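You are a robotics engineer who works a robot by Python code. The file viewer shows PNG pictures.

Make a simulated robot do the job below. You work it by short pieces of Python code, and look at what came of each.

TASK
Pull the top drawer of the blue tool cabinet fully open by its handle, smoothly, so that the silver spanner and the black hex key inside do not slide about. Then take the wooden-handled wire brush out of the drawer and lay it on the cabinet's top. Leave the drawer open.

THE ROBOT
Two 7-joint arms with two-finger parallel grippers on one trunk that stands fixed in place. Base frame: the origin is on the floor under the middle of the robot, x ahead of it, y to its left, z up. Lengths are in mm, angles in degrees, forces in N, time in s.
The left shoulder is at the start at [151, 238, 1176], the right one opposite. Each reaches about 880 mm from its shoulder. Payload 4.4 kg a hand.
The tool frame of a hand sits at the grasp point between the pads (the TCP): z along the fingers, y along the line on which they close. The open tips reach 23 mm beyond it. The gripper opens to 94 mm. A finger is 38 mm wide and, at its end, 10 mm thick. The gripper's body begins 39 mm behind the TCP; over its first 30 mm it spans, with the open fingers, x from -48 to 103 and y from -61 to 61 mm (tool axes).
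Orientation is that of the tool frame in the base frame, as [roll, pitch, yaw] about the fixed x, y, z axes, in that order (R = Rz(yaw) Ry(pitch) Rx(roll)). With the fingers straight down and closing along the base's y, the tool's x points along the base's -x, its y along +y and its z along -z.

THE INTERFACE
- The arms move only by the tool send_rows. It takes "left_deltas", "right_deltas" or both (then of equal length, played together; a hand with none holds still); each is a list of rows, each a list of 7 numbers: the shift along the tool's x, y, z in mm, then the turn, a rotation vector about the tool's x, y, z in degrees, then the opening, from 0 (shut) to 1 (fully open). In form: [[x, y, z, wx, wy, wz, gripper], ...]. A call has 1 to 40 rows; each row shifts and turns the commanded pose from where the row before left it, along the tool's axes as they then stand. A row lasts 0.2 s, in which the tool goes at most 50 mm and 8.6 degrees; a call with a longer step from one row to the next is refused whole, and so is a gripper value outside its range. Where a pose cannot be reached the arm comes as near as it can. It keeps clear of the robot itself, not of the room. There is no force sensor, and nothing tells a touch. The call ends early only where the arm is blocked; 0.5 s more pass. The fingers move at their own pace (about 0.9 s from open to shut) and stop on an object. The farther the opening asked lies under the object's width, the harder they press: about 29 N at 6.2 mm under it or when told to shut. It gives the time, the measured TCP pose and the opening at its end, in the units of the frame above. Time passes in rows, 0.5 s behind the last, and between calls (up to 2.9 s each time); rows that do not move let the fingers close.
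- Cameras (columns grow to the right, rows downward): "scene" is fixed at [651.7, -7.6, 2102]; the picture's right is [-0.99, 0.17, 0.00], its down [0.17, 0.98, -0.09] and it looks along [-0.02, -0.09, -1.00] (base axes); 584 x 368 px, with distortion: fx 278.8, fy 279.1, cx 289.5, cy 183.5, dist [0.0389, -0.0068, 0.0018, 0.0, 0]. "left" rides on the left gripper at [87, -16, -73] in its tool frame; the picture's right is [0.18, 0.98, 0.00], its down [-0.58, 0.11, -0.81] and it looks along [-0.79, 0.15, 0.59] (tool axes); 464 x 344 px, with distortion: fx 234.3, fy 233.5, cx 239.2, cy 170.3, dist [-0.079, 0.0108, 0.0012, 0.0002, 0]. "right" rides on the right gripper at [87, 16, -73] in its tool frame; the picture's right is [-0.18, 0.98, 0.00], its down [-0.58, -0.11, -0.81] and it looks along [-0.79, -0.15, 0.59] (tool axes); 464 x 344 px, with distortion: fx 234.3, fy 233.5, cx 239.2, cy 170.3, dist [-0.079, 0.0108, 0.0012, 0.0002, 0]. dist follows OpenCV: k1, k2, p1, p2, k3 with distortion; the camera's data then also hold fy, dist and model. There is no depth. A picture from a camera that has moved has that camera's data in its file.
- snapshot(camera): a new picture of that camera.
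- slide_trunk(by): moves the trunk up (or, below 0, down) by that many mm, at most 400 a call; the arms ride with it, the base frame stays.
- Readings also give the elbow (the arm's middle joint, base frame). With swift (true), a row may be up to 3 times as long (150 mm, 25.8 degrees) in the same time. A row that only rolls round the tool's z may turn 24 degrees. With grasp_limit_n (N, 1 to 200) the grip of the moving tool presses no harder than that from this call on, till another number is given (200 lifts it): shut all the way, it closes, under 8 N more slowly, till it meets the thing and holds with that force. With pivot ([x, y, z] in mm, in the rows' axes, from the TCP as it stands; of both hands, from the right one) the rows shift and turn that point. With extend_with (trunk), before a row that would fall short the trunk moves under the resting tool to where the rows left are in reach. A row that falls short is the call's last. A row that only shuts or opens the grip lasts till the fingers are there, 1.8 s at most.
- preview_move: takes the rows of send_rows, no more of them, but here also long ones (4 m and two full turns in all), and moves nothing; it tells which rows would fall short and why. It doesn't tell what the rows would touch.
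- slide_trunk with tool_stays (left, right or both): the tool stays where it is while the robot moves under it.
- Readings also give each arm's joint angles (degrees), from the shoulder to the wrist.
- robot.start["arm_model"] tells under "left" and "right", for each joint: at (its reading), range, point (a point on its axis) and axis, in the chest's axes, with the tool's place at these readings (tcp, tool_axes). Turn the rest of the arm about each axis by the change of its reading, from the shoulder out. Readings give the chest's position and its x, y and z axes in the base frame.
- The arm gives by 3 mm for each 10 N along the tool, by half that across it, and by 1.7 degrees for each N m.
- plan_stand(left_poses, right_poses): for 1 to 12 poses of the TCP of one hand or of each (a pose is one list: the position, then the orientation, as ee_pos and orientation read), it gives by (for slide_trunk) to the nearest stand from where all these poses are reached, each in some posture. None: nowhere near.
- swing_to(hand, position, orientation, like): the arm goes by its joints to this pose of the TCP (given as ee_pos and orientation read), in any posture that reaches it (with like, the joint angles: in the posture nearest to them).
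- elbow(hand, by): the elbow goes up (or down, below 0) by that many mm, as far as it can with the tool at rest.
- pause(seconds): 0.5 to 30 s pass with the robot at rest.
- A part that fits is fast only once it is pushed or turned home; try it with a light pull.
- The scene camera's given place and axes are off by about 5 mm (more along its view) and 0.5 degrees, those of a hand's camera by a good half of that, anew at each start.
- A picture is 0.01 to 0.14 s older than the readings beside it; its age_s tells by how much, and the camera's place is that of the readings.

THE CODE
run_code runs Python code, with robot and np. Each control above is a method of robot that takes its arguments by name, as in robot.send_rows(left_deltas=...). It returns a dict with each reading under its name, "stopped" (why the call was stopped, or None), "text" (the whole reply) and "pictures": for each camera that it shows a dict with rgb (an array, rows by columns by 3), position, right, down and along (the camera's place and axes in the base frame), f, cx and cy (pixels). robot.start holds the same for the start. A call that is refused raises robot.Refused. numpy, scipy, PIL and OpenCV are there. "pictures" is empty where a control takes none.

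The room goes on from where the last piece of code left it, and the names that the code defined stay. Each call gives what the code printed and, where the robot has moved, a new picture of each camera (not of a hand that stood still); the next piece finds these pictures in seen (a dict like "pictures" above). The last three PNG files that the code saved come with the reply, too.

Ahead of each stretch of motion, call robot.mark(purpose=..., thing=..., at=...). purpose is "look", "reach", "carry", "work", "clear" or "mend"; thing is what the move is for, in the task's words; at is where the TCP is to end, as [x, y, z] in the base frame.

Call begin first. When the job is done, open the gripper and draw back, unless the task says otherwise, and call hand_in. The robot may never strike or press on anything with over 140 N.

Request:
begin()

```text
The code runs in /workdir/runs/start0.
clock: 0.0
left_ee_pos: [498.9, 136.2, 1125.9]
left_orientation: [-180.0, 0.0, -180.0]
left_gripper_width: 94.0
left_joint angles: [91.6, 62.3, -47.9, 126.8, -77.4, 104.9, -93.5]
left_elbow: [445.7, 464.9, 1190.4]
right_ee_pos: [475.1, -312.5, 1211.3]
right_orientation: [-179.9, -0.1, 179.9]
right_gripper_width: 93.9
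right_joint angles: [74.5, 88.2, -20.6, 124.7, -64.8, 113.2, -117.3]
right_elbow: [307.4, -578.0, 1224.9]
trunk travel left (down, up): [-175.0, 213.0]
chest position: [104.2, 1.4, 1167.1]
chest axes: [[0.9576, -0.0002, -0.2881], [0.0002, 1.0, 0.0], [0.2881, -0.0001, 0.9576]]
at 0 s; pictures: scene, right, left
```

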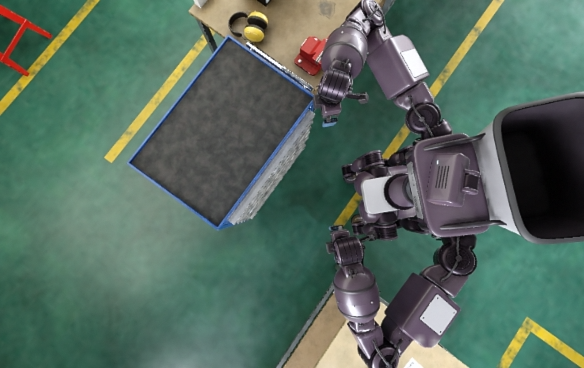

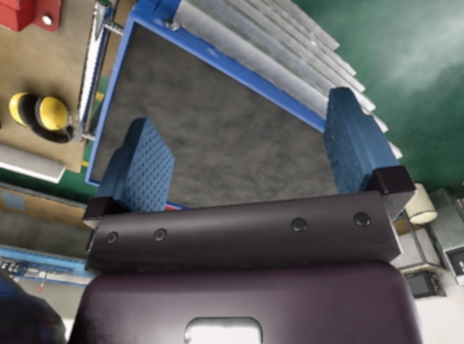

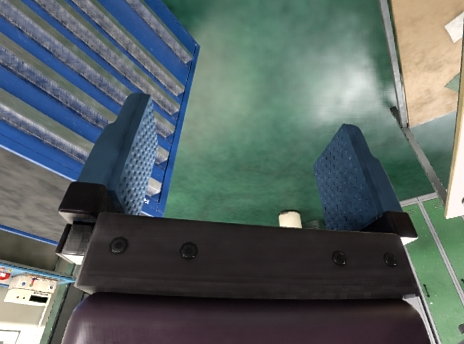

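```python
import cv2, os
from PIL import Image
print(os.getcwd())
S=robot.start
print(S.keys())
for k,v in S['pictures'].items():
    print(k,{a:b for a,b in v.items() if a!='rgb'})
    im=Image.fromarray(v['rgb'].astype(np.uint8))
    if k=='scene':
        im.crop((110,0,390,260)).resize((1400,1300),Image.BICUBIC).save(f'{k}0.png')
    else:
        im.resize((464*3,344*3),Image.BICUBIC).save(f'{k}0.png')
print(S['arm_model'])
print(S['text'])
```

```text
/workdir/runs/start0
dict_keys(['stopped', 'text', 'clock', 'left_ee_pos', 'left_orientation', 'left_gripper_width', 'left_joint angles', 'left_elbow', 'right_ee_pos', 'right_orientation', 'right_gripper_width', 'right_joint angles', 'right_elbow', 'trunk travel left (down, up)', 'chest position', 'chest axes', 'pictures', 'arm_model'])
scene {'position': array([ 651.7,   -7.6, 2102. ]), 'right': array([-0.9859,  0.1676,  0.    ]), 'down': array([ 0.1669,  0.9818, -0.0902]), 'along': array([-0.0151, -0.0889, -0.9959]), 'f': 278.8, 'cx': 289.5, 'cy': 183.5, 'fy': 279.1, 'dist': array([ 0.0389, -0.0068,  0.0018,  0.    ,  0.    ]), 'model': 'radial', 'age_s': 0.101}
right {'position': array([ 387.5, -297.4, 1286.1]), 'right': array([1.849e-01, 9.827e-01, 4.000e-04]), 'down': array([ 0.5819, -0.1098,  0.8059]), 'along': array([ 0.792 , -0.1487, -0.5922]), 'f': 234.3, 'cx': 239.2, 'cy': 170.3, 'fy': 233.5, 'dist': array([-0.079 ,  0.0108,  0.0012,  0.0002,  0.    ]), 'model': 'radial', 'age_s': 0.027}
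left {'position': array([ 413.8,  121.9, 1199.2]), 'right': array([-0.1821,  0.9833, -0.    ]), 'down': array([0.5828, 0.1079, 0.8054]), 'along': array([ 0.792 ,  0.1467, -0.5927]), 'f': 234.3, 'cx': 239.2, 'cy': 170.3, 'fy': 233.5, 'dist': array([-0.079 ,  0.0108,  0.0012,  0.0002,  0.    ]), 'model': 'radial', 'age_s': 0.029}
{'left': {'at': [91.56, 62.27, -47.88, 126.84, -77.41, 104.9, -93.51], 'range': [[-66.0, 170.0], [-23.0, 147.0], [-147.0, 147.0], [2.0, 144.0], [-164.0, 164.0], [-115.0, 115.0], [-172.0, 172.0]], 'point': [[20.0, 170.8, 0.0], [41.8, 238.1, 21.4], [121.1, 313.5, 47.0], [322.2, 467.0, 122.5], [347.8, 364.0, 166.8], [343.6, 137.3, 228.7], [359.5, 137.3, 176.0]], 'axis': [[0.0, -0.9553, -0.2955], [-0.0271, -0.2954, 0.955], [-0.7058, -0.6708, -0.2276], [0.4949, -0.2371, -0.836], [0.0175, 0.9646, -0.2632], [0.9558, 0.0611, 0.2877], [-0.2882, 0.0, 0.9576]], 'slides': [False, False, False, False, False, False, False], 'tcp': [390.3, 137.3, 73.6], 'tool_axes': [[-0.9576, 0.0001, -0.2882], [0.0001, 1.0, 0.0001], [0.2882, 0.0, -0.9576]]}, 'right': {'at': [74.54, 88.18, -20.64, 124.66, -64.75, 113.24, -117.34], 'range': [[-66.0, 170.0], [-23.0, 147.0], [-147.0, 147.0], [2.0, 144.0], [-164.0, 164.0], [-115.0, 115.0], [-172.0, 172.0]], 'point': [[20.0, -170.8, 0.0], [41.1, -240.0, 15.3], [76.3, -344.4, 37.4], [176.7, -576.7, 112.4], [227.3, -504.4, 186.1], [295.6, -312.6, 303.5], [311.5, -312.6, 250.8]], 'axis': [[0.0, -0.9553, 0.2955], [-0.2665, -0.2848, -0.9208], [0.3139, -0.9289, 0.1965], [-0.7589, -0.1211, 0.6399], [0.2908, 0.8162, 0.4993], [-0.8507, 0.4594, -0.2555], [0.2876, 0.0, -0.9578]], 'slides': [False, False, False, False, False, False, False], 'tcp': [342.2, -312.6, 148.3], 'tool_axes': [[-0.9578, 0.0002, -0.2876], [0.0001, 1.0, 0.0001], [0.2876, 0.0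, -0.9578]]}}
clock: 0.0
left_ee_pos: [498.9, 136.2, 1125.9]
left_orientation: [-180.0, 0.0, -180.0]
left_gripper_width: 94.0
left_joint angles: [91.6, 62.3, -47.9, 126.8, -77.4, 104.9, -93.5]
left_elbow: [445.7, 464.9, 1190.4]
right_ee_pos: [475.1, -312.5, 1211.3]
right_orientation: [-179.9, -0.1, 179.9]
right_gripper_width: 93.9
right_joint angles: [74.5, 88.2, -20.6, 124.7, -64.8, 113.2, -117.3]
right_elbow: [307.4, -578.0, 1224.9]
trunk travel left (down, up): [-175.0, 213.0]
chest position: [104.2, 1.4, 1167.1]
chest axes: [[0.9576, -0.0002, -0.2881], [0.0002, 1.0, 0.0], [0.2881, -0.0001, 0.9576]]
at 0 s; pictures: scene0.png, right0.png, left0.png
```

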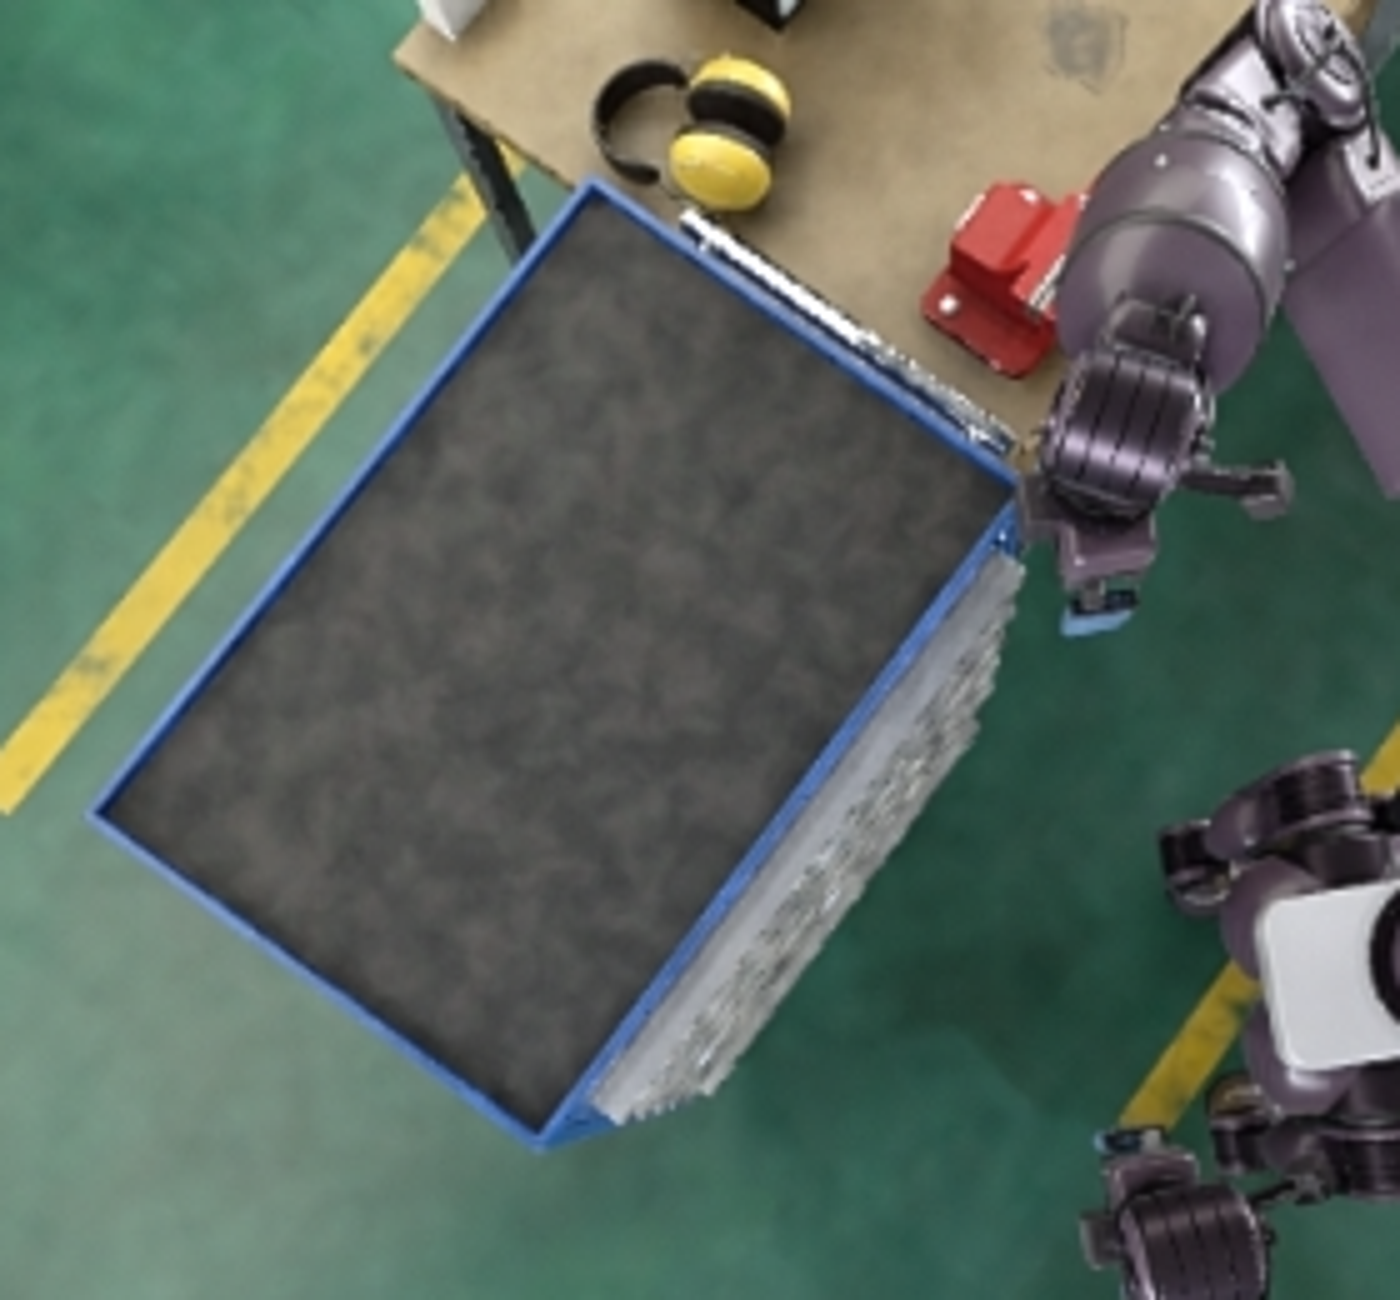

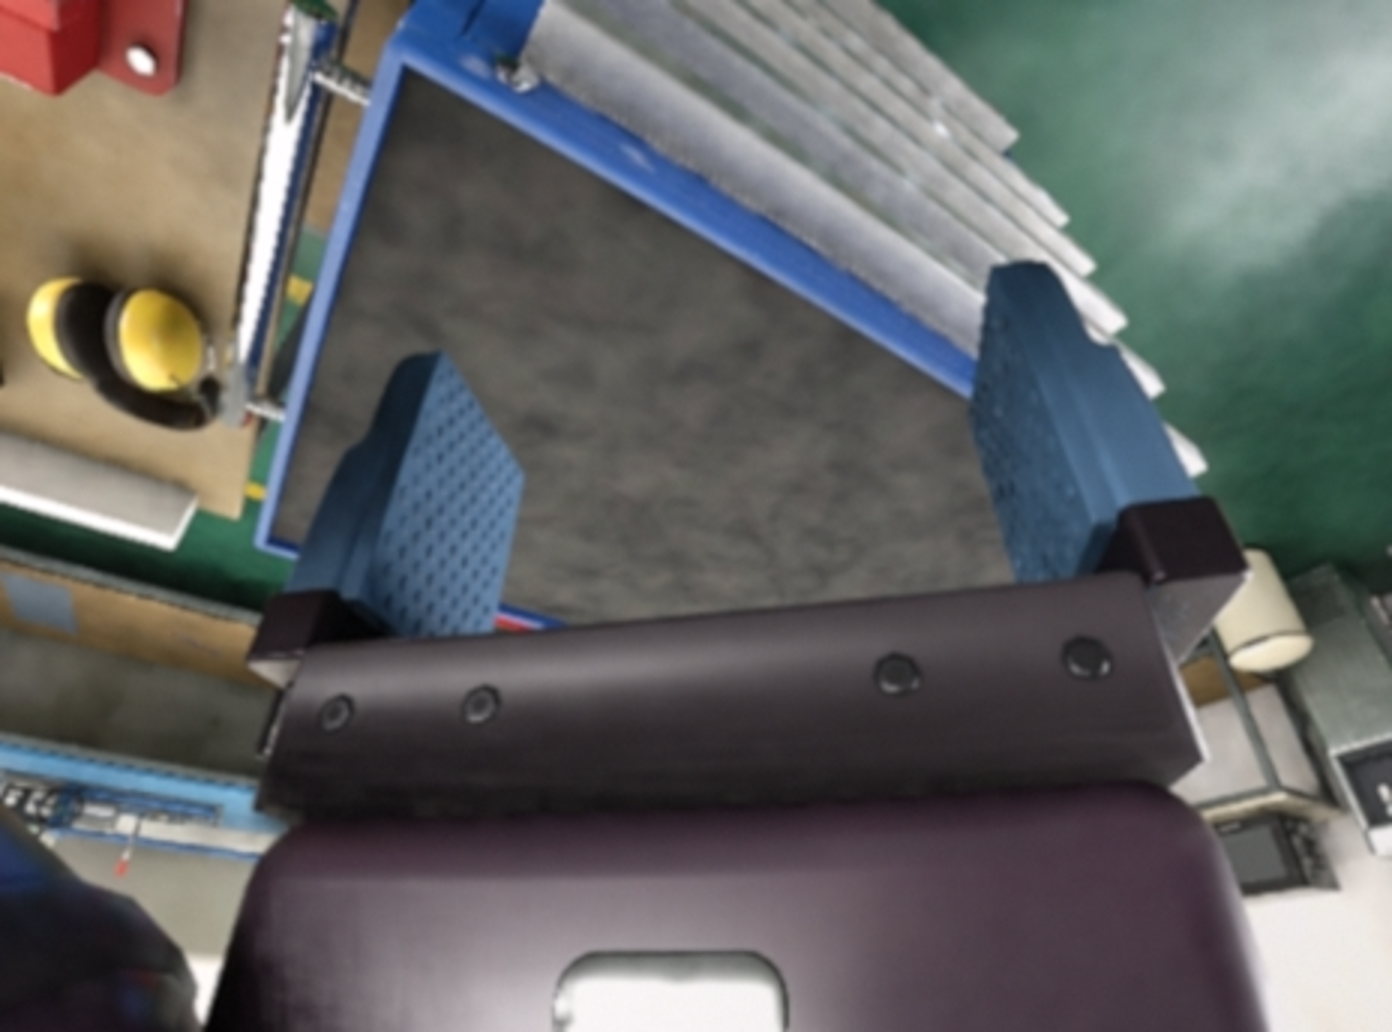

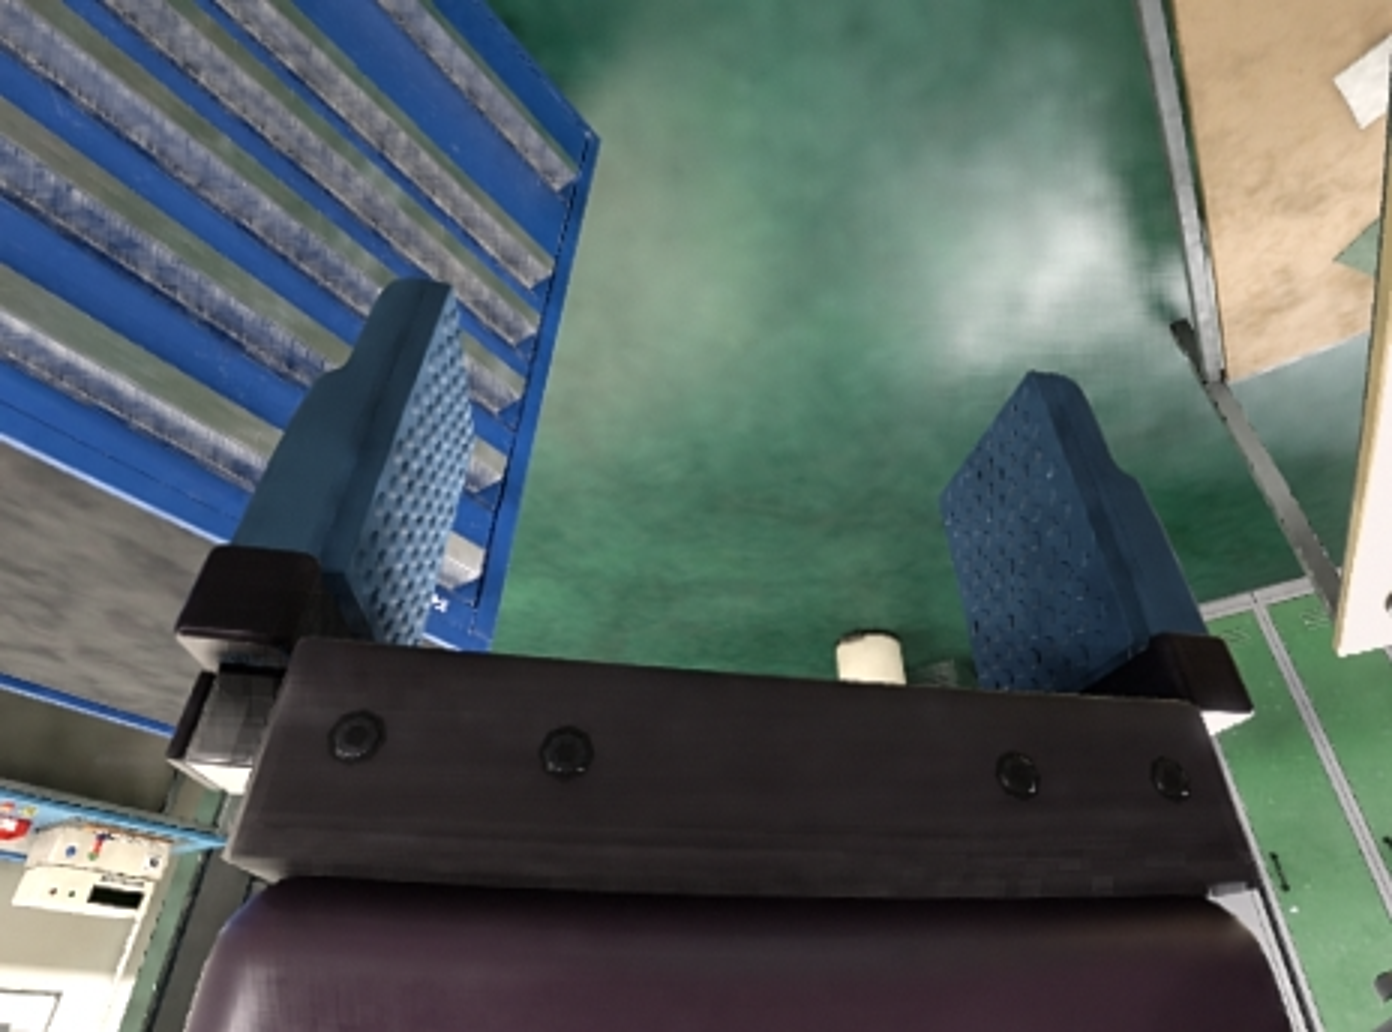

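```python
from scipy.spatial.transform import Rotation as Rot
from scipy.optimize import least_squares
np.set_printoptions(precision=1,suppress=True)
def K(c): return np.array([[c['f'],0,c['cx']],[0,c.get('fy',c['f']),c['cy']],[0,0,1.]])
def Rm(c):
    M=np.array([c['right'],c['down'],c['along']],float).T
    U,_,Vt=np.linalg.svd(M); return U@Vt
def ray(c,uv):
    p=cv2.undistortPoints(np.array([[uv]],float),K(c),np.array(c['dist'],float),criteria=None) if False else cv2.undistortPointsIter(np.array([[uv]],float),K(c),np.array(c['dist'],float),None,None,(cv2.TERM_CRITERIA_COUNT,50,0))
    d=Rm(c)@np.array([p[0,0,0],p[0,0,1],1]); return np.array(c['position'],float),d/np.linalg.norm(d)
def proj(c,P):
    P=np.atleast_2d(np.array(P,float)); q=(P-c['position'])@Rm(c)
    uv,_=cv2.projectPoints(q,np.zeros(3),np.zeros(3),K(c),np.array(c['dist'],float)); return uv[:,0,:]
def onz(c,uv,z):
    o,d=ray(c,uv); return o+d*(z-o[2])/d[2]
def tri(*obs):
    A=np.zeros((3,3));b=np.zeros(3);rs=[ray(c,uv) for c,uv in obs]
    for o,d in rs:
        M=np.eye(3)-np.outer(d,d);A+=M;b+=M@o
    P=np.linalg.solve(A,b); return P,[round(float(np.linalg.norm(np.cross(P-o,d))),1) for o,d in rs]
def crop(c,box,s,name,grid=None):
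    im=Image.fromarray(c['rgb'].astype(np.uint8)).crop(box).resize(((box[2]-box[0])*s,(box[3]-box[1])*s),Image.BICUBIC)
    im.save(name); return im
P0=S['pictures']; sc,rc,lc=P0['scene'],P0['right'],P0['left']
s_=lambda X,Y:((X+.5)/5-.5+110,(Y+.5)/5-.5)
h_=lambda X,Y:((X+.5)/3-.5,(Y+.5)/3-.5)
print('BR',tri((sc,s_(592,178)),(rc,h_(256,548))))
print('FR inner',tri((sc,s_(1012,487)),(rc,h_(404,65))))
print('lock',tri((sc,s_(1002,540)),(rc,h_(517,72))))
print('handle right end',tri((sc,s_(1024,568)),(rc,h_(545,0))))
for z in (950,1000,1050):
    print(z,[onz(sc,s_(*p),z) for p in [(592,178),(1022,485),(540,1148),(86,815)]])
crop(rc,(110,0,230,70),10,'a.png'); crop(lc,(110,110,210,230),10,'b.png'); crop(sc,(205,85,330,240),8,'c.png')
```

```text
BR (array([ 786.4, -772. ,  971.3]), [1.7, 1.7])
FR inner (array([ 478.9, -455.6,  955.1]), [1.1, 1.1])
lock (array([ 494.4, -411.2,  951.1]), [2.8, 2.8])
handle right end (array([ 476.1, -394.3,  924.7]), [1.5, 1.5])
950 [array([ 788.1, -788.1,  950. ]), array([ 469.2, -459. ,  950. ]), array([954.1,  24.3, 950. ]), array([1281.6, -309. ,  950. ])]
1000 [array([ 782.2, -754.3, 1000. ]), array([ 477.1, -439.4, 1000. ]), array([ 941. ,   22.9, 1000. ]), array([1254.3, -295.9, 1000. ])]
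1050 [array([ 776.3, -720.4, 1050. ]), array([ 485. , -419.8, 1050. ]), array([ 927.8,   21.5, 1050. ]), array([1226.9, -282.8, 1050. ])]
at 0 s; pictures: a.png, b.png, c.png
```

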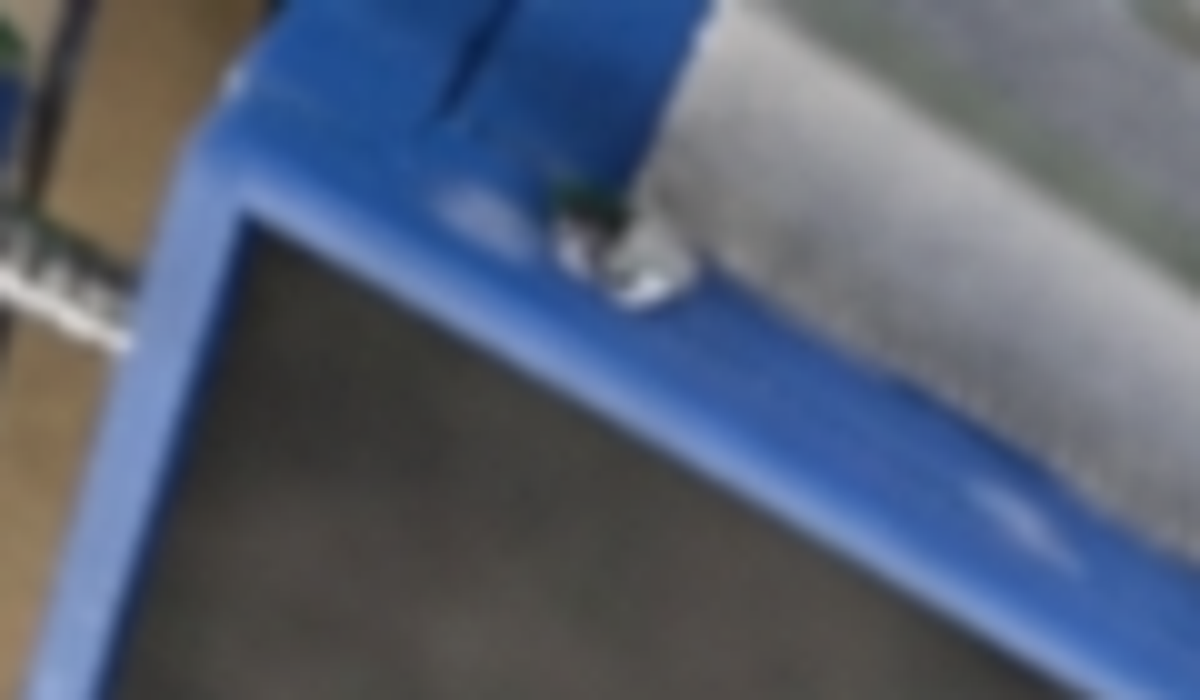

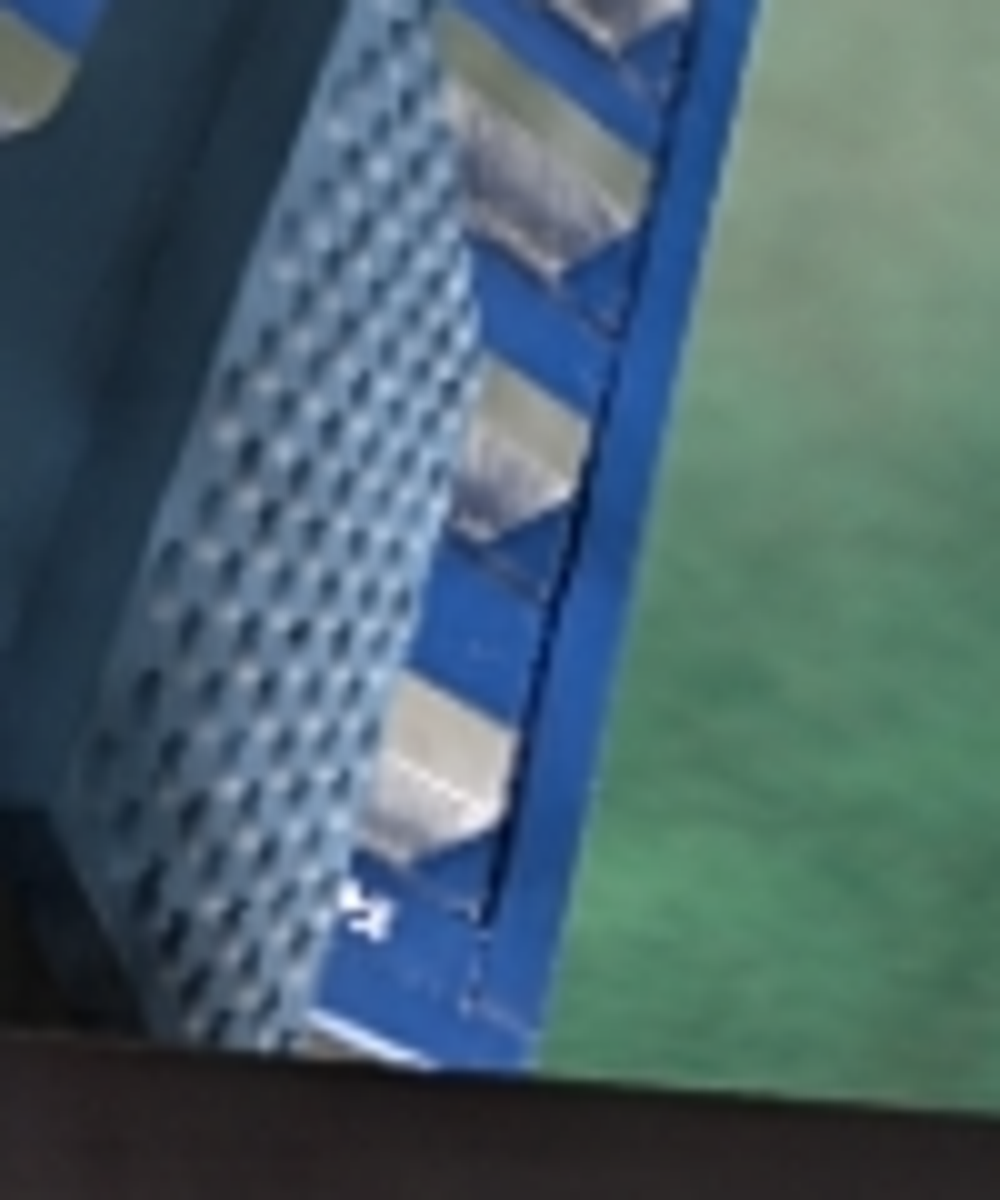

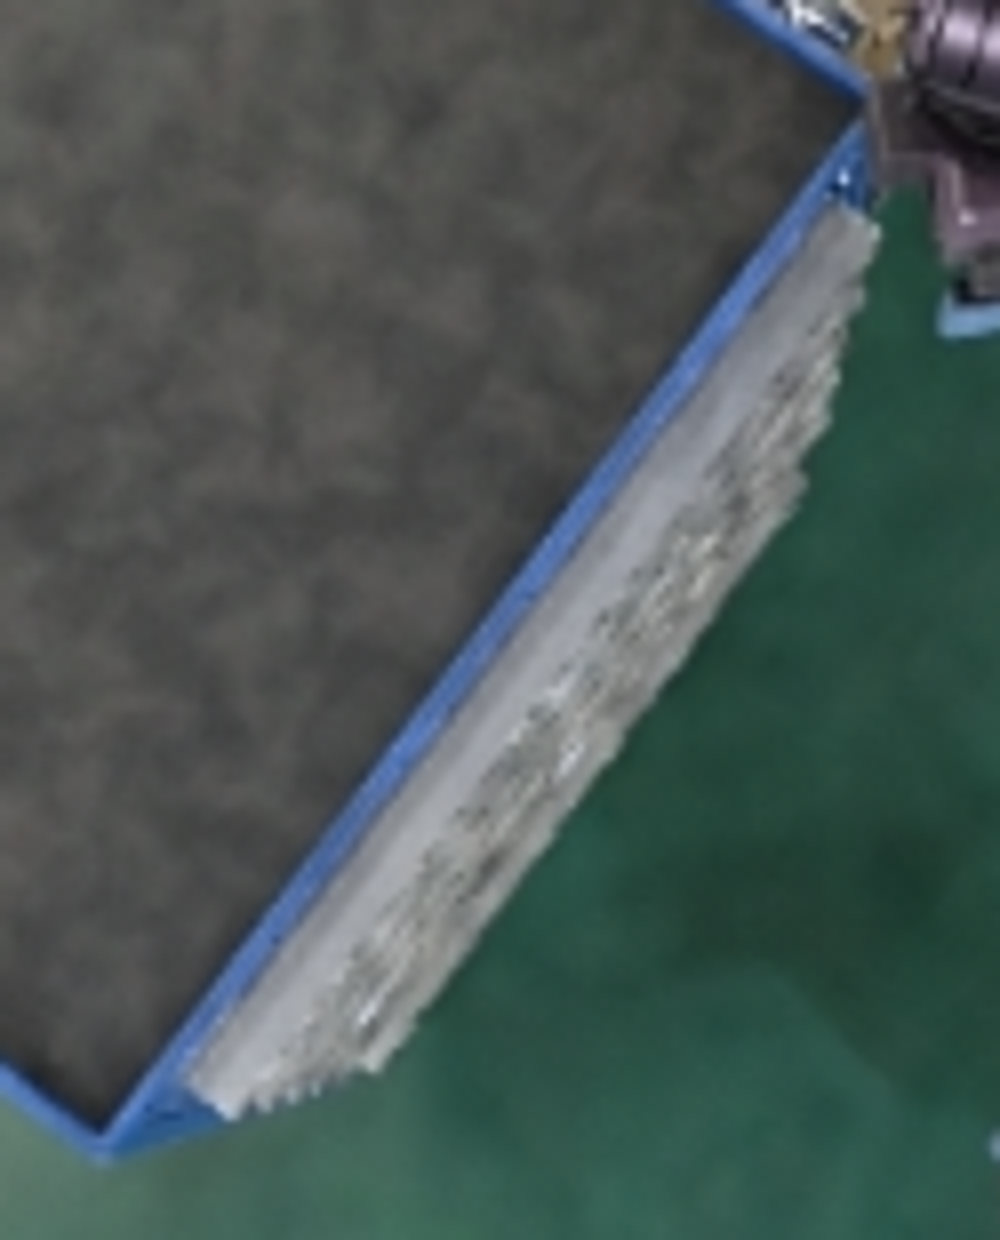

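```python
crop(lc,(0,60,130,200),9,'a.png'); crop(rc,(160,0,345,140),7,'b.png')
bl=lambda X,Y:((X+.5)/10-.5+110,(Y+.5)/10-.5+110)
cs=lambda X,Y:((X+.5)/8-.5+205,(Y+.5)/8-.5+85)
print('left end front top',tri((sc,cs(232,1120)),(lc,bl(478,825))))
print('left end back top',tri((sc,cs(186,1086)),(lc,bl(400,865))))
print('left end front top (2)',tri((sc,cs(232,1120)),(lc,bl(500,820))))
print('FL corner',tri((sc,cs(103,1165)),(lc,bl(530,1115))))
```

```text
left end front top (array([892.8,  19.6, 926.9]), [2.2, 2.2])
left end back top (array([914. ,  -1.1, 927.4]), [3.0, 3.0])
left end front top (2) (array([893.9,  21.7, 924. ]), [4.4, 4.4])
FL corner (array([950.8,  32.1, 970.7]), [4.7, 4.7])
at 0 s; pictures: a.png, b.png
```

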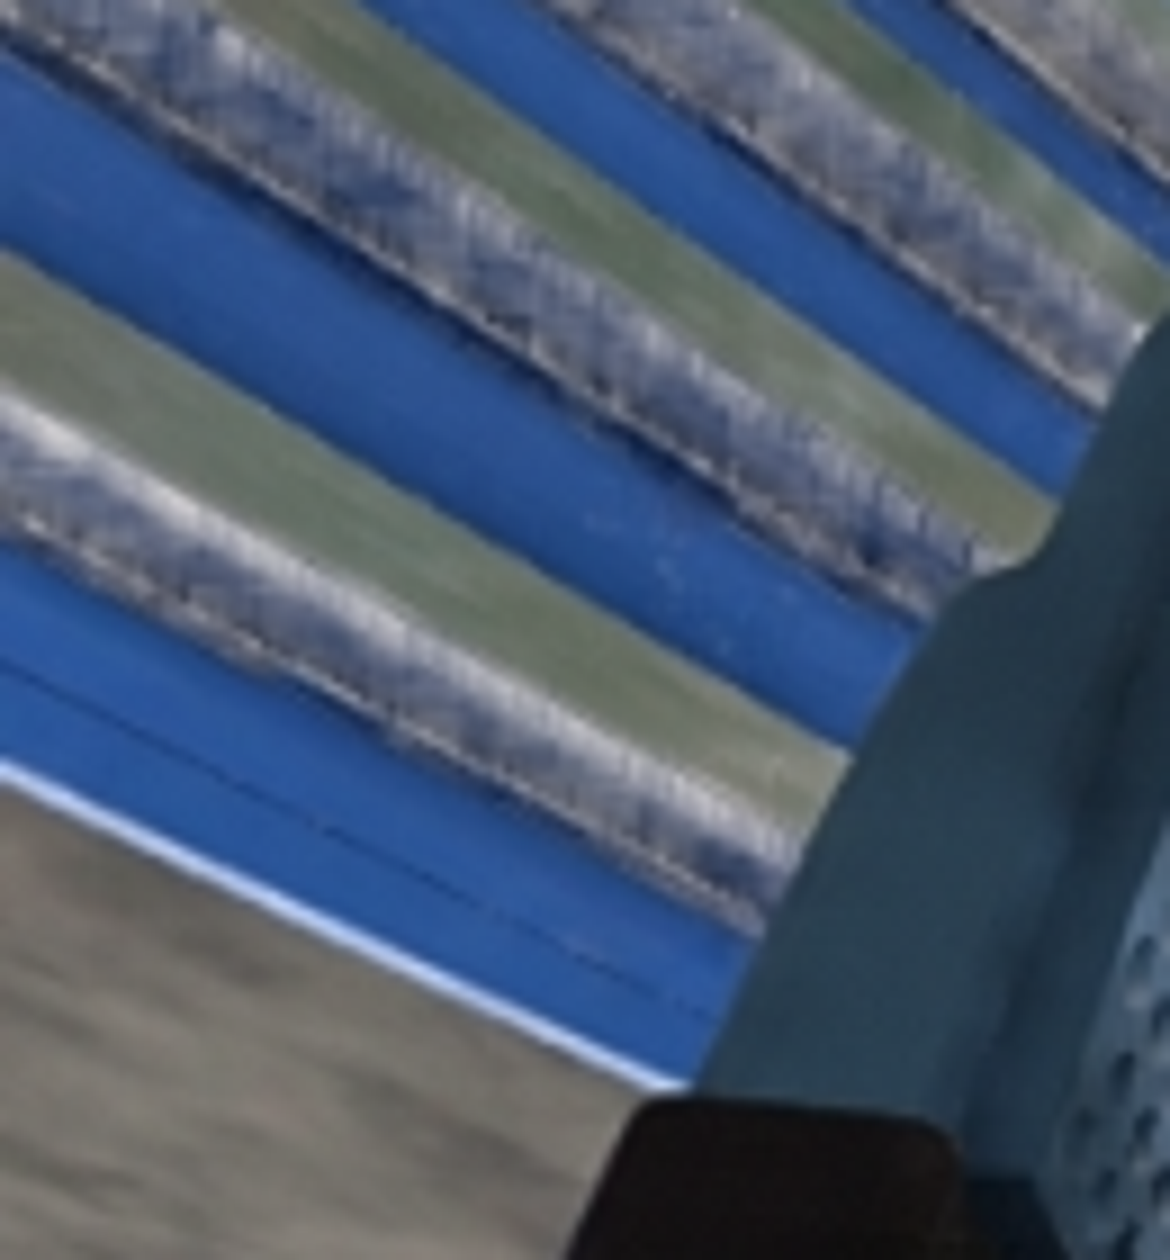

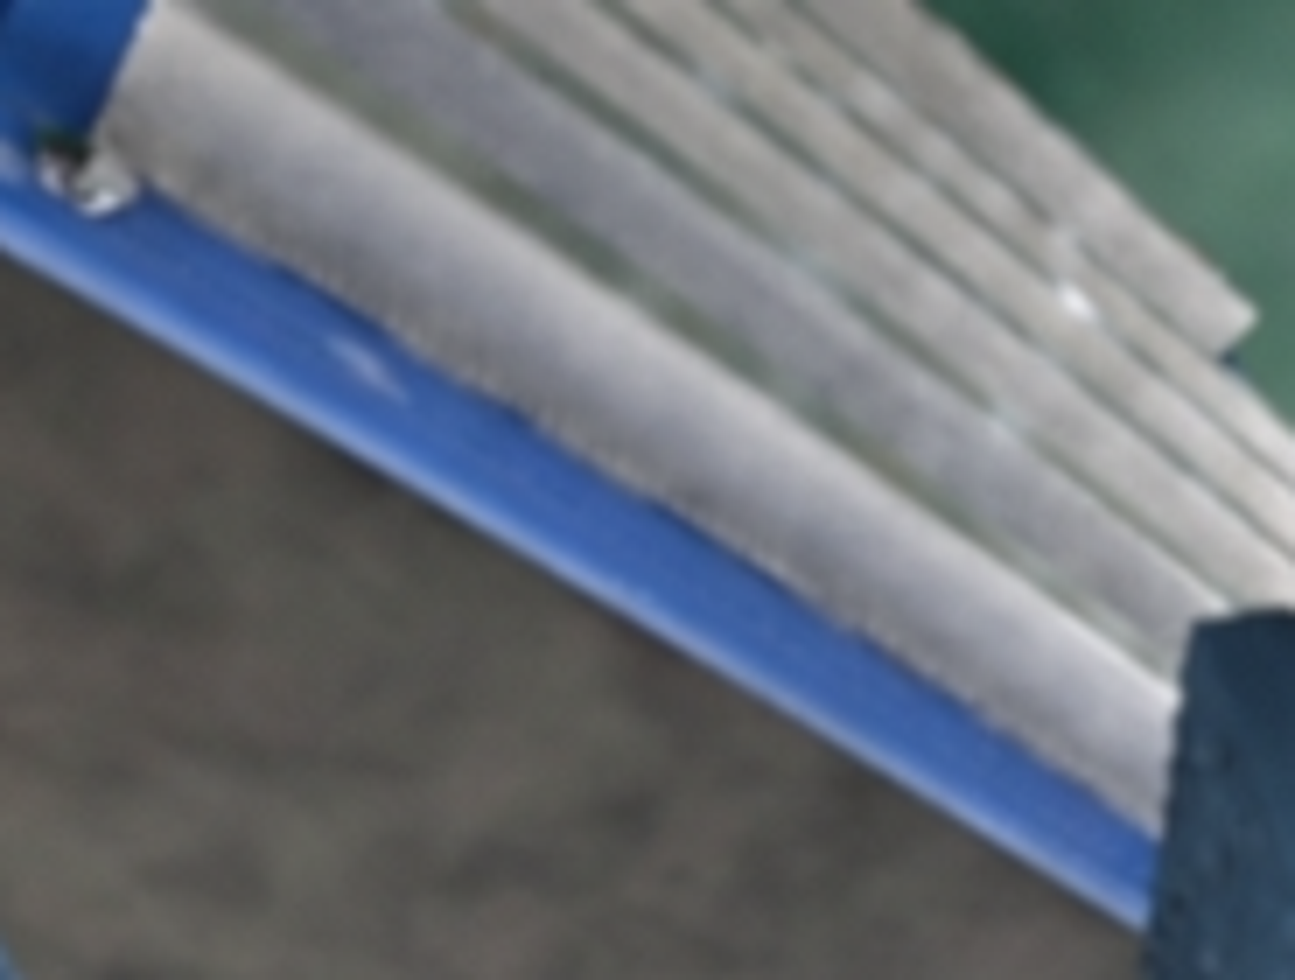

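```python
la=lambda X,Y:((X+.5)/9-.5,(Y+.5)/9-.5+60)
rb=lambda X,Y:((X+.5)/7-.5+160,(Y+.5)/7-.5)
E={'rimfront':([la(0,760),la(690,1085)],[rb(0,218),rb(1145,905)]),
'riminner':([la(0,778),la(650,1093)],[rb(0,248),rb(1140,935)]),
'h_topback':([la(0,535),la(760,935)],[rb(150,182),rb(1160,838)]),
'h_topfront':([la(0,385),la(800,850)],[rb(190,10),rb(1178,700)]),
'h_botfront':([la(0,245),la(848,755)],[rb(250,0),rb(1180,665)])}
def plane(c,pts):
    o,d1=ray(c,pts[0]);_,d2=ray(c,pts[1]);nn=np.cross(d1,d2);return o,nn/np.linalg.norm(nn)
for k,(a,b) in E.items():
    o1,n1=plane(lc,a);o2,n2=plane(rc,b)
    print(k,np.degrees(np.arctan2(-n1[0],n1[1]))%180,np.degrees(np.arctan2(-n2[0],n2[1]))%180)
th=np.radians(44.8)
U=np.array([np.cos(th),np.sin(th),0]);N=np.array([-np.sin(th),np.cos(th),0]);Z=np.array([0,0,1.])
O=np.array([712,-214,0.])
def cab(P): P=np.array(P)-O; return np.array([P@U,P@N,P[...,2]]).T
def base(u,n,z): return O+u*U+n*N+z*Z
def nz(obs):
    A=[];b=[]
    for c,uv in obs:
        o,d=ray(c,uv);o=cab(o);dd=np.array([d@N,d[2]]);nn=np.array([-dd[1],dd[0]])/np.linalg.norm(dd)
        A.append(nn);b.append(nn@o[1:])
    x=np.linalg.lstsq(np.array(A),np.array(b),rcond=None)[0];return x,np.array(A)@x-b
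for k,(a,b) in E.items(): print(k,nz([(lc,p) for p in a]+[(rc,p) for p in b]))
def onn(c,uv,n):
    o,d=ray(c,uv);t=(n-cab(o)[1])/(d@N);return cab(o+t*d)
for nm,pts,n in [('2 topback',[(0,30),(925,620)],0),('2 topfront',[(230,0),(1010,565)],28),('2 botfront',[(355,0),(1055,500)],28),('seam',[(0,660),(700,1015)],0)]:
    print(nm,[onn(lc,la(*p),n) for p in pts])
print(cab(lc['position']),cab(rc['position']),cab(sc['position']))
print(cab(np.array([onz(sc,s_(*p),970) for p in [(592,178),(1022,485),(540,1148),(86,815)]])))
print(cab([151,238,1176]),cab([151,-238,1176]),cab([0,0,0]))
```

```text
rimfront 46.36027499824252 45.390825284693165
riminner 44.19972854093851 44.85412320231768
h_topback 45.98239317392333 44.79076718218391
h_topfront 43.96956689571718 45.00586236957494
h_botfront 45.207464204429414 44.95784645228582
rimfront (array([  9.4, 970.3]), array([ 0.8, -0.8,  1.4, -1.4]))
riminner (array([  3.2, 971.2]), array([-0.3,  0.3,  0.1, -0.1]))
h_topback (array([ 12.3, 933.5]), array([ 0.8, -0.8, -0. ,  0. ]))
h_topfront (array([ 44.5, 929.9]), array([-0.6,  0.6,  0.5, -0.5]))
h_botfront (array([ 43.6, 904.2]), array([ 0.3, -0.3,  0.4, -0.4]))
2 topback [array([-57.6,  -0. , 829.7]), array([143.5,  -0. , 825.2])]
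2 topfront [array([-32.6,  28. , 814.4]), array([147.7,  28. , 819.6])]
2 botfront [array([-18.5,  28. , 794.4]), array([150.5,  28. , 792.9])]
seam [array([  7.8,  -0. , 949.1]), array([138.1,   0. , 949. ])]
[  25.1  448.5 1199.2] [-289.   169.5 1286.1] [ 102.6  188.9 2102. ]
[[-342.7 -449.7  970. ]
 [-337.1    0.6  970. ]
 [ 335.6    1.8  970. ]
 [ 333.2 -457.3  970. ]]
[ -79.6  716.  1176. ] [-415.   378.3 1176. ] [-354.4  653.5    0. ]
at 0 s; pictures: none, as the robot has not moved
```

```python
AM=S['arm_model']
def fk(hand,q,st=None,pts=False):
    st=st or cur
    m=AM[hand];R=np.eye(3);t=np.zeros(3);J=[]
    for i in range(7):
        a=np.array(m['axis'][i]);a/=np.linalg.norm(a);p=np.array(m['point'][i])
        J.append(R@p+t)
        Ri=Rot.from_rotvec(a*np.radians(q[i]-m['at'][i])).as_matrix()
        t=R@(p-Ri@p)+t;R=R@Ri
    C=np.array(st['chest axes']).T;c0=np.array(st['chest position'])
    P=C@(R@np.array(m['tcp'])+t)+c0;RR=C@R@np.array(m['tool_axes']).T
    if pts: return P,RR,np.array(J)@C.T+c0
    return P,RR
cur=S
print(fk('left',S['left_joint angles'],pts=True))
def ik(hand,P,R,q0,st=None,w=0.02):
    rg=np.array(AM[hand]['range'])
    def f(q):
        p,r=fk(hand,q,st);return np.r_[p-P,Rot.from_matrix(R.T@r).as_rotvec()*300,w*(q-q0)]
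    s=least_squares(f,np.clip(q0,rg[:,0]+3.01,rg[:,1]-3.01),bounds=(rg[:,0]+3,rg[:,1]-3));return s.x,np.linalg.norm(s.fun[:6])
def pose(st,hand): return np.array(st[hand+'_ee_pos'],float),Rot.from_euler('xyz',st[hand+'_orientation'],degrees=True).as_matrix()
def eul(R): return Rot.from_matrix(R).as_euler('xyz',degrees=True)
def rows_from(P0,R0,path):
    rows=[]
    for P,R,g in path:
        rows.append([*map(float,R0.T@(P-P0)),*map(float,np.degrees(Rot.from_matrix(R0.T@R).as_rotvec())),float(g)]);P0,R0=P,R
    return rows
RA=np.array([U,Z,-N]).T;RB=np.array([-U,-Z,-N]).T
PL,RL=pose(S,'left')
for nm,RG in (('A',RA),('B',RB)):
    print(nm,'turn',np.degrees(Rot.from_matrix(RL.T@RG).magnitude()))
    for u in (0,100):
        path=[(base(u,130,917.5),RG,.6),(base(u,38,917.5),RG,.6)]+[(base(u,38+d,917.5),RG,.6) for d in (100,200,300,350,400,430)]
        r=robot.preview_move(left_deltas=rows_from(PL,RL,path));print(u,r['text'])
        q=np.array(S['left_joint angles'])
        for P,R,g in path:
            q,e=ik('left',P,R,q);print('   ',cab(P),q,round(e,1),cab(fk('left',q,pts=True)[2][3]))
```

```text
(array([ 499.4,  138.7, 1125.4]), array([[-1., -0.,  0.],
       [-0.,  1.,  0.],
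       [-0.,  0., -1.]]), array([[ 123.4,  172.2, 1161.3],
       [ 150.4,  239.5, 1175.6],
       [ 233.7,  314.9, 1177.3],
       [ 448.1,  468.4, 1191.8],
       [ 485.4,  365.4, 1226.9],
       [ 499.3,  138.7, 1287.3],
       [ 499.4,  138.7, 1232.3]]))
A turn 148.73603128031195
0 left hand would fall short: row 1, 2, 3, 4, 5, 6, 7, 8 (row 1: the arm would meet the robot's body; short by 105.0 mm and 44.0 degrees; another posture of the arm reaches the last pose; with extend_with the robot looks for a place from which the rows are in reach)
    [ -0.  130.  917.5] [ 142.7  -13.  -144.   104.1 -161.    82.5  -94.2] 111.3 [ -95.1  353.3 1289.3]
    [  0.   38.  917.5] [ 136.2  -11.8 -144.    83.9 -161.    66.1 -104. ] 112.4 [ -68.8  346.8 1260.6]
    [  0.  138.  917.5] [ 143.2  -13.2 -144.   105.7 -161.    83.8  -93.5] 111.0 [ -97.4  353.7 1290.6]
    [ -0.  238.  917.5] [ 146.3  -16.1 -144.   122.9 -161.    99.4  -85.1] 106.0 [-122.4  356.5 1294.5]
    [  0.  338.  917.5] [ 145.9  -18.7 -144.   136.6 -161.   112.   -80.1] 105.2 [-135.1  355.  1282.8]
    [  0.  388.  917.5] [ 147.3  -20.  -144.   141.  -160.8  112.   -77.7] 114.4 [-145.7  356.8 1283.7]
    [ -0.  438.  917.5] [ 144.5  -20.  -144.   141.  -160.   112.   -78.9] 136.5 [-137.7  352.8 1271.8]
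    [ -0.  468.  917.5] [ 142.7  -20.  -144.   141.  -159.5  112.   -79.7] 154.6 [-132.7  350.4 1263.9]
100 left hand would fall short: row 1, 2, 3, 4, 5, 6, 7, 8 (row 1: joint 3, 5 at its end (1 is at the shoulder); short by 119.0 mm and 53.0 degrees; another posture of the arm reaches the last pose; with extend_with the robot looks for a place from which the rows are in reach)
    [100.  130.  917.5] [ 136.9   -2.1 -144.   100.2 -161.    76.1 -103.1] 165.1 [ -16.5  360.5 1293.4]
    [100.   38.  917.5] [ 130.4   -2.8 -144.    77.8 -161.    57.3 -112.1] 154.5 [  -2.1  354.3 1254.9]
    [100.  138.  917.5] [ 137.2   -2.2 -144.   101.9 -161.    77.6 -102.4] 165.8 [ -17.9  360.8 1295.4]
    [100.  238.  917.5] [ 140.1   -3.6 -144.   120.7 -161.    95.5  -94.4] 172.7 [ -34.6  361.6 1306.7]
    [100.  338.  917.5] [ 139.1   -5.7 -144.   136.1 -161.   112.   -88.9] 179.4 [ -43.3  356.9 1295. ]
    [100.  388.  917.5] [ 140.3   -6.1 -144.   141.  -161.   112.   -87.5] 186.6 [ -49.1  357.8 1300. ]
    [100.  438.  917.5] [ 137.9   -5.9 -144.   141.  -161.   112.   -88.8] 202.4 [ -40.8  355.2 1287.8]
    [100.  468.  917.5] [ 136.3   -5.8 -144.   141.  -161.   112.   -89.7] 216.0 [ -35.5  353.8 1279.8]
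B turn 98.34970823126227
0 left hand would fall short: row 2, 3 (row 2: the arm would meet the robot's body; short by 78.0 mm and 0.0 degrees; another posture of the arm reaches the last pose; with extend_with the robot looks for a place from which the rows are in reach)
    [ -0.  130.  917.5] [  31.7   -3.4  -26.4  100.3 -157.4   25.4 -107.7] 0.0 [-48.5 616.8 805.3]
    [  0.   38.  917.5] [  44.5   -8.6  -24.    81.2 -157.2   18.6 -107.7] 0.0 [-36.7 536.9 842.7]
    [  0.  138.  917.5] [  30.7   -2.7  -26.7  101.8 -157.5   25.7 -107.3] 0.0 [-48.3 624.  803.1]
    [ -0.  238.  917.5] [  18.9    5.3  -28.2  118.4 -155.6   28.7 -106.9] 0.0 [-53.5 717.  786.7]
    [  0.  338.  917.5] [   7.5   15.8  -27.9  131.7 -151.7   26.9 -106.7] 0.0 [-52.1 820.9 796. ]
    [  0.  388.  917.5] [   1.5   22.4  -27.1  137.1 -149.    23.5 -106.7] 0.0 [-48.  877.8 814.1]
    [ -0.  438.  917.5] [ -12.5    8.2  -14.6  141.  -118.8   37.  -143.8] 0.4 [-174.3  884.8  823.4]
    [ -0.  468.  917.5] [ -19.5  -16.7   -0.4  141.  -108.2   63.7 -163.9] 10.1 [-298.   789.   849.1]
100 every row is in reach
    [100.  130.  917.5] [  39.5    8.7  -23.4   94.9 -140.7   21.8 -110.6] 0.0 [ 44.1 621.9 825.6]
    [100.   38.  917.5] [  52.5    4.4  -25.9   75.4 -137.5   14.1 -111.9] 0.0 [ 57.3 540.8 868.3]
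    [100.  138.  917.5] [  38.6    9.4  -23.5   96.3 -140.9   22.1 -110. ] 0.0 [ 44.5 629.4 823.4]
    [100.  238.  917.5] [  26.8   17.   -22.1  112.5 -139.    24.9 -109. ] 0.0 [ 40.  723.5 807. ]
    [100.  338.  917.5] [  15.2   27.6  -20.1  125.1 -133.5   22.2 -108.9] 0.0 [ 42.5 828.2 820.6]
    [100.  388.  917.5] [   9.2   34.7  -19.   130.1 -129.6   17.8 -109.4] 0.0 [ 48.3 885.1 843.8]
    [100.  438.  917.5] [   2.9   44.   -18.4  134.  -125.5   10.4 -109.5] 0.0 [ 61.  943.2 884.5]
    [100.  468.  917.5] [  -1.    50.8  -18.5  135.8 -123.7    4.  -109. ] 0.0 [ 72.9 976.  919.6]
at 0 s; pictures: scene
```

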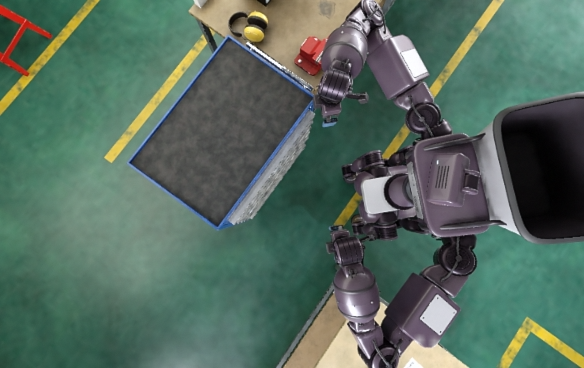

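```python
crop(sc,(260,220,500,368),6,'a.png'); crop(lc,(340,0,464,260),5,'b.png'); crop(sc,(325,120,505,270),7,'c.png')
```

```text
at 0 s; pictures: a.png, b.png, c.png
```

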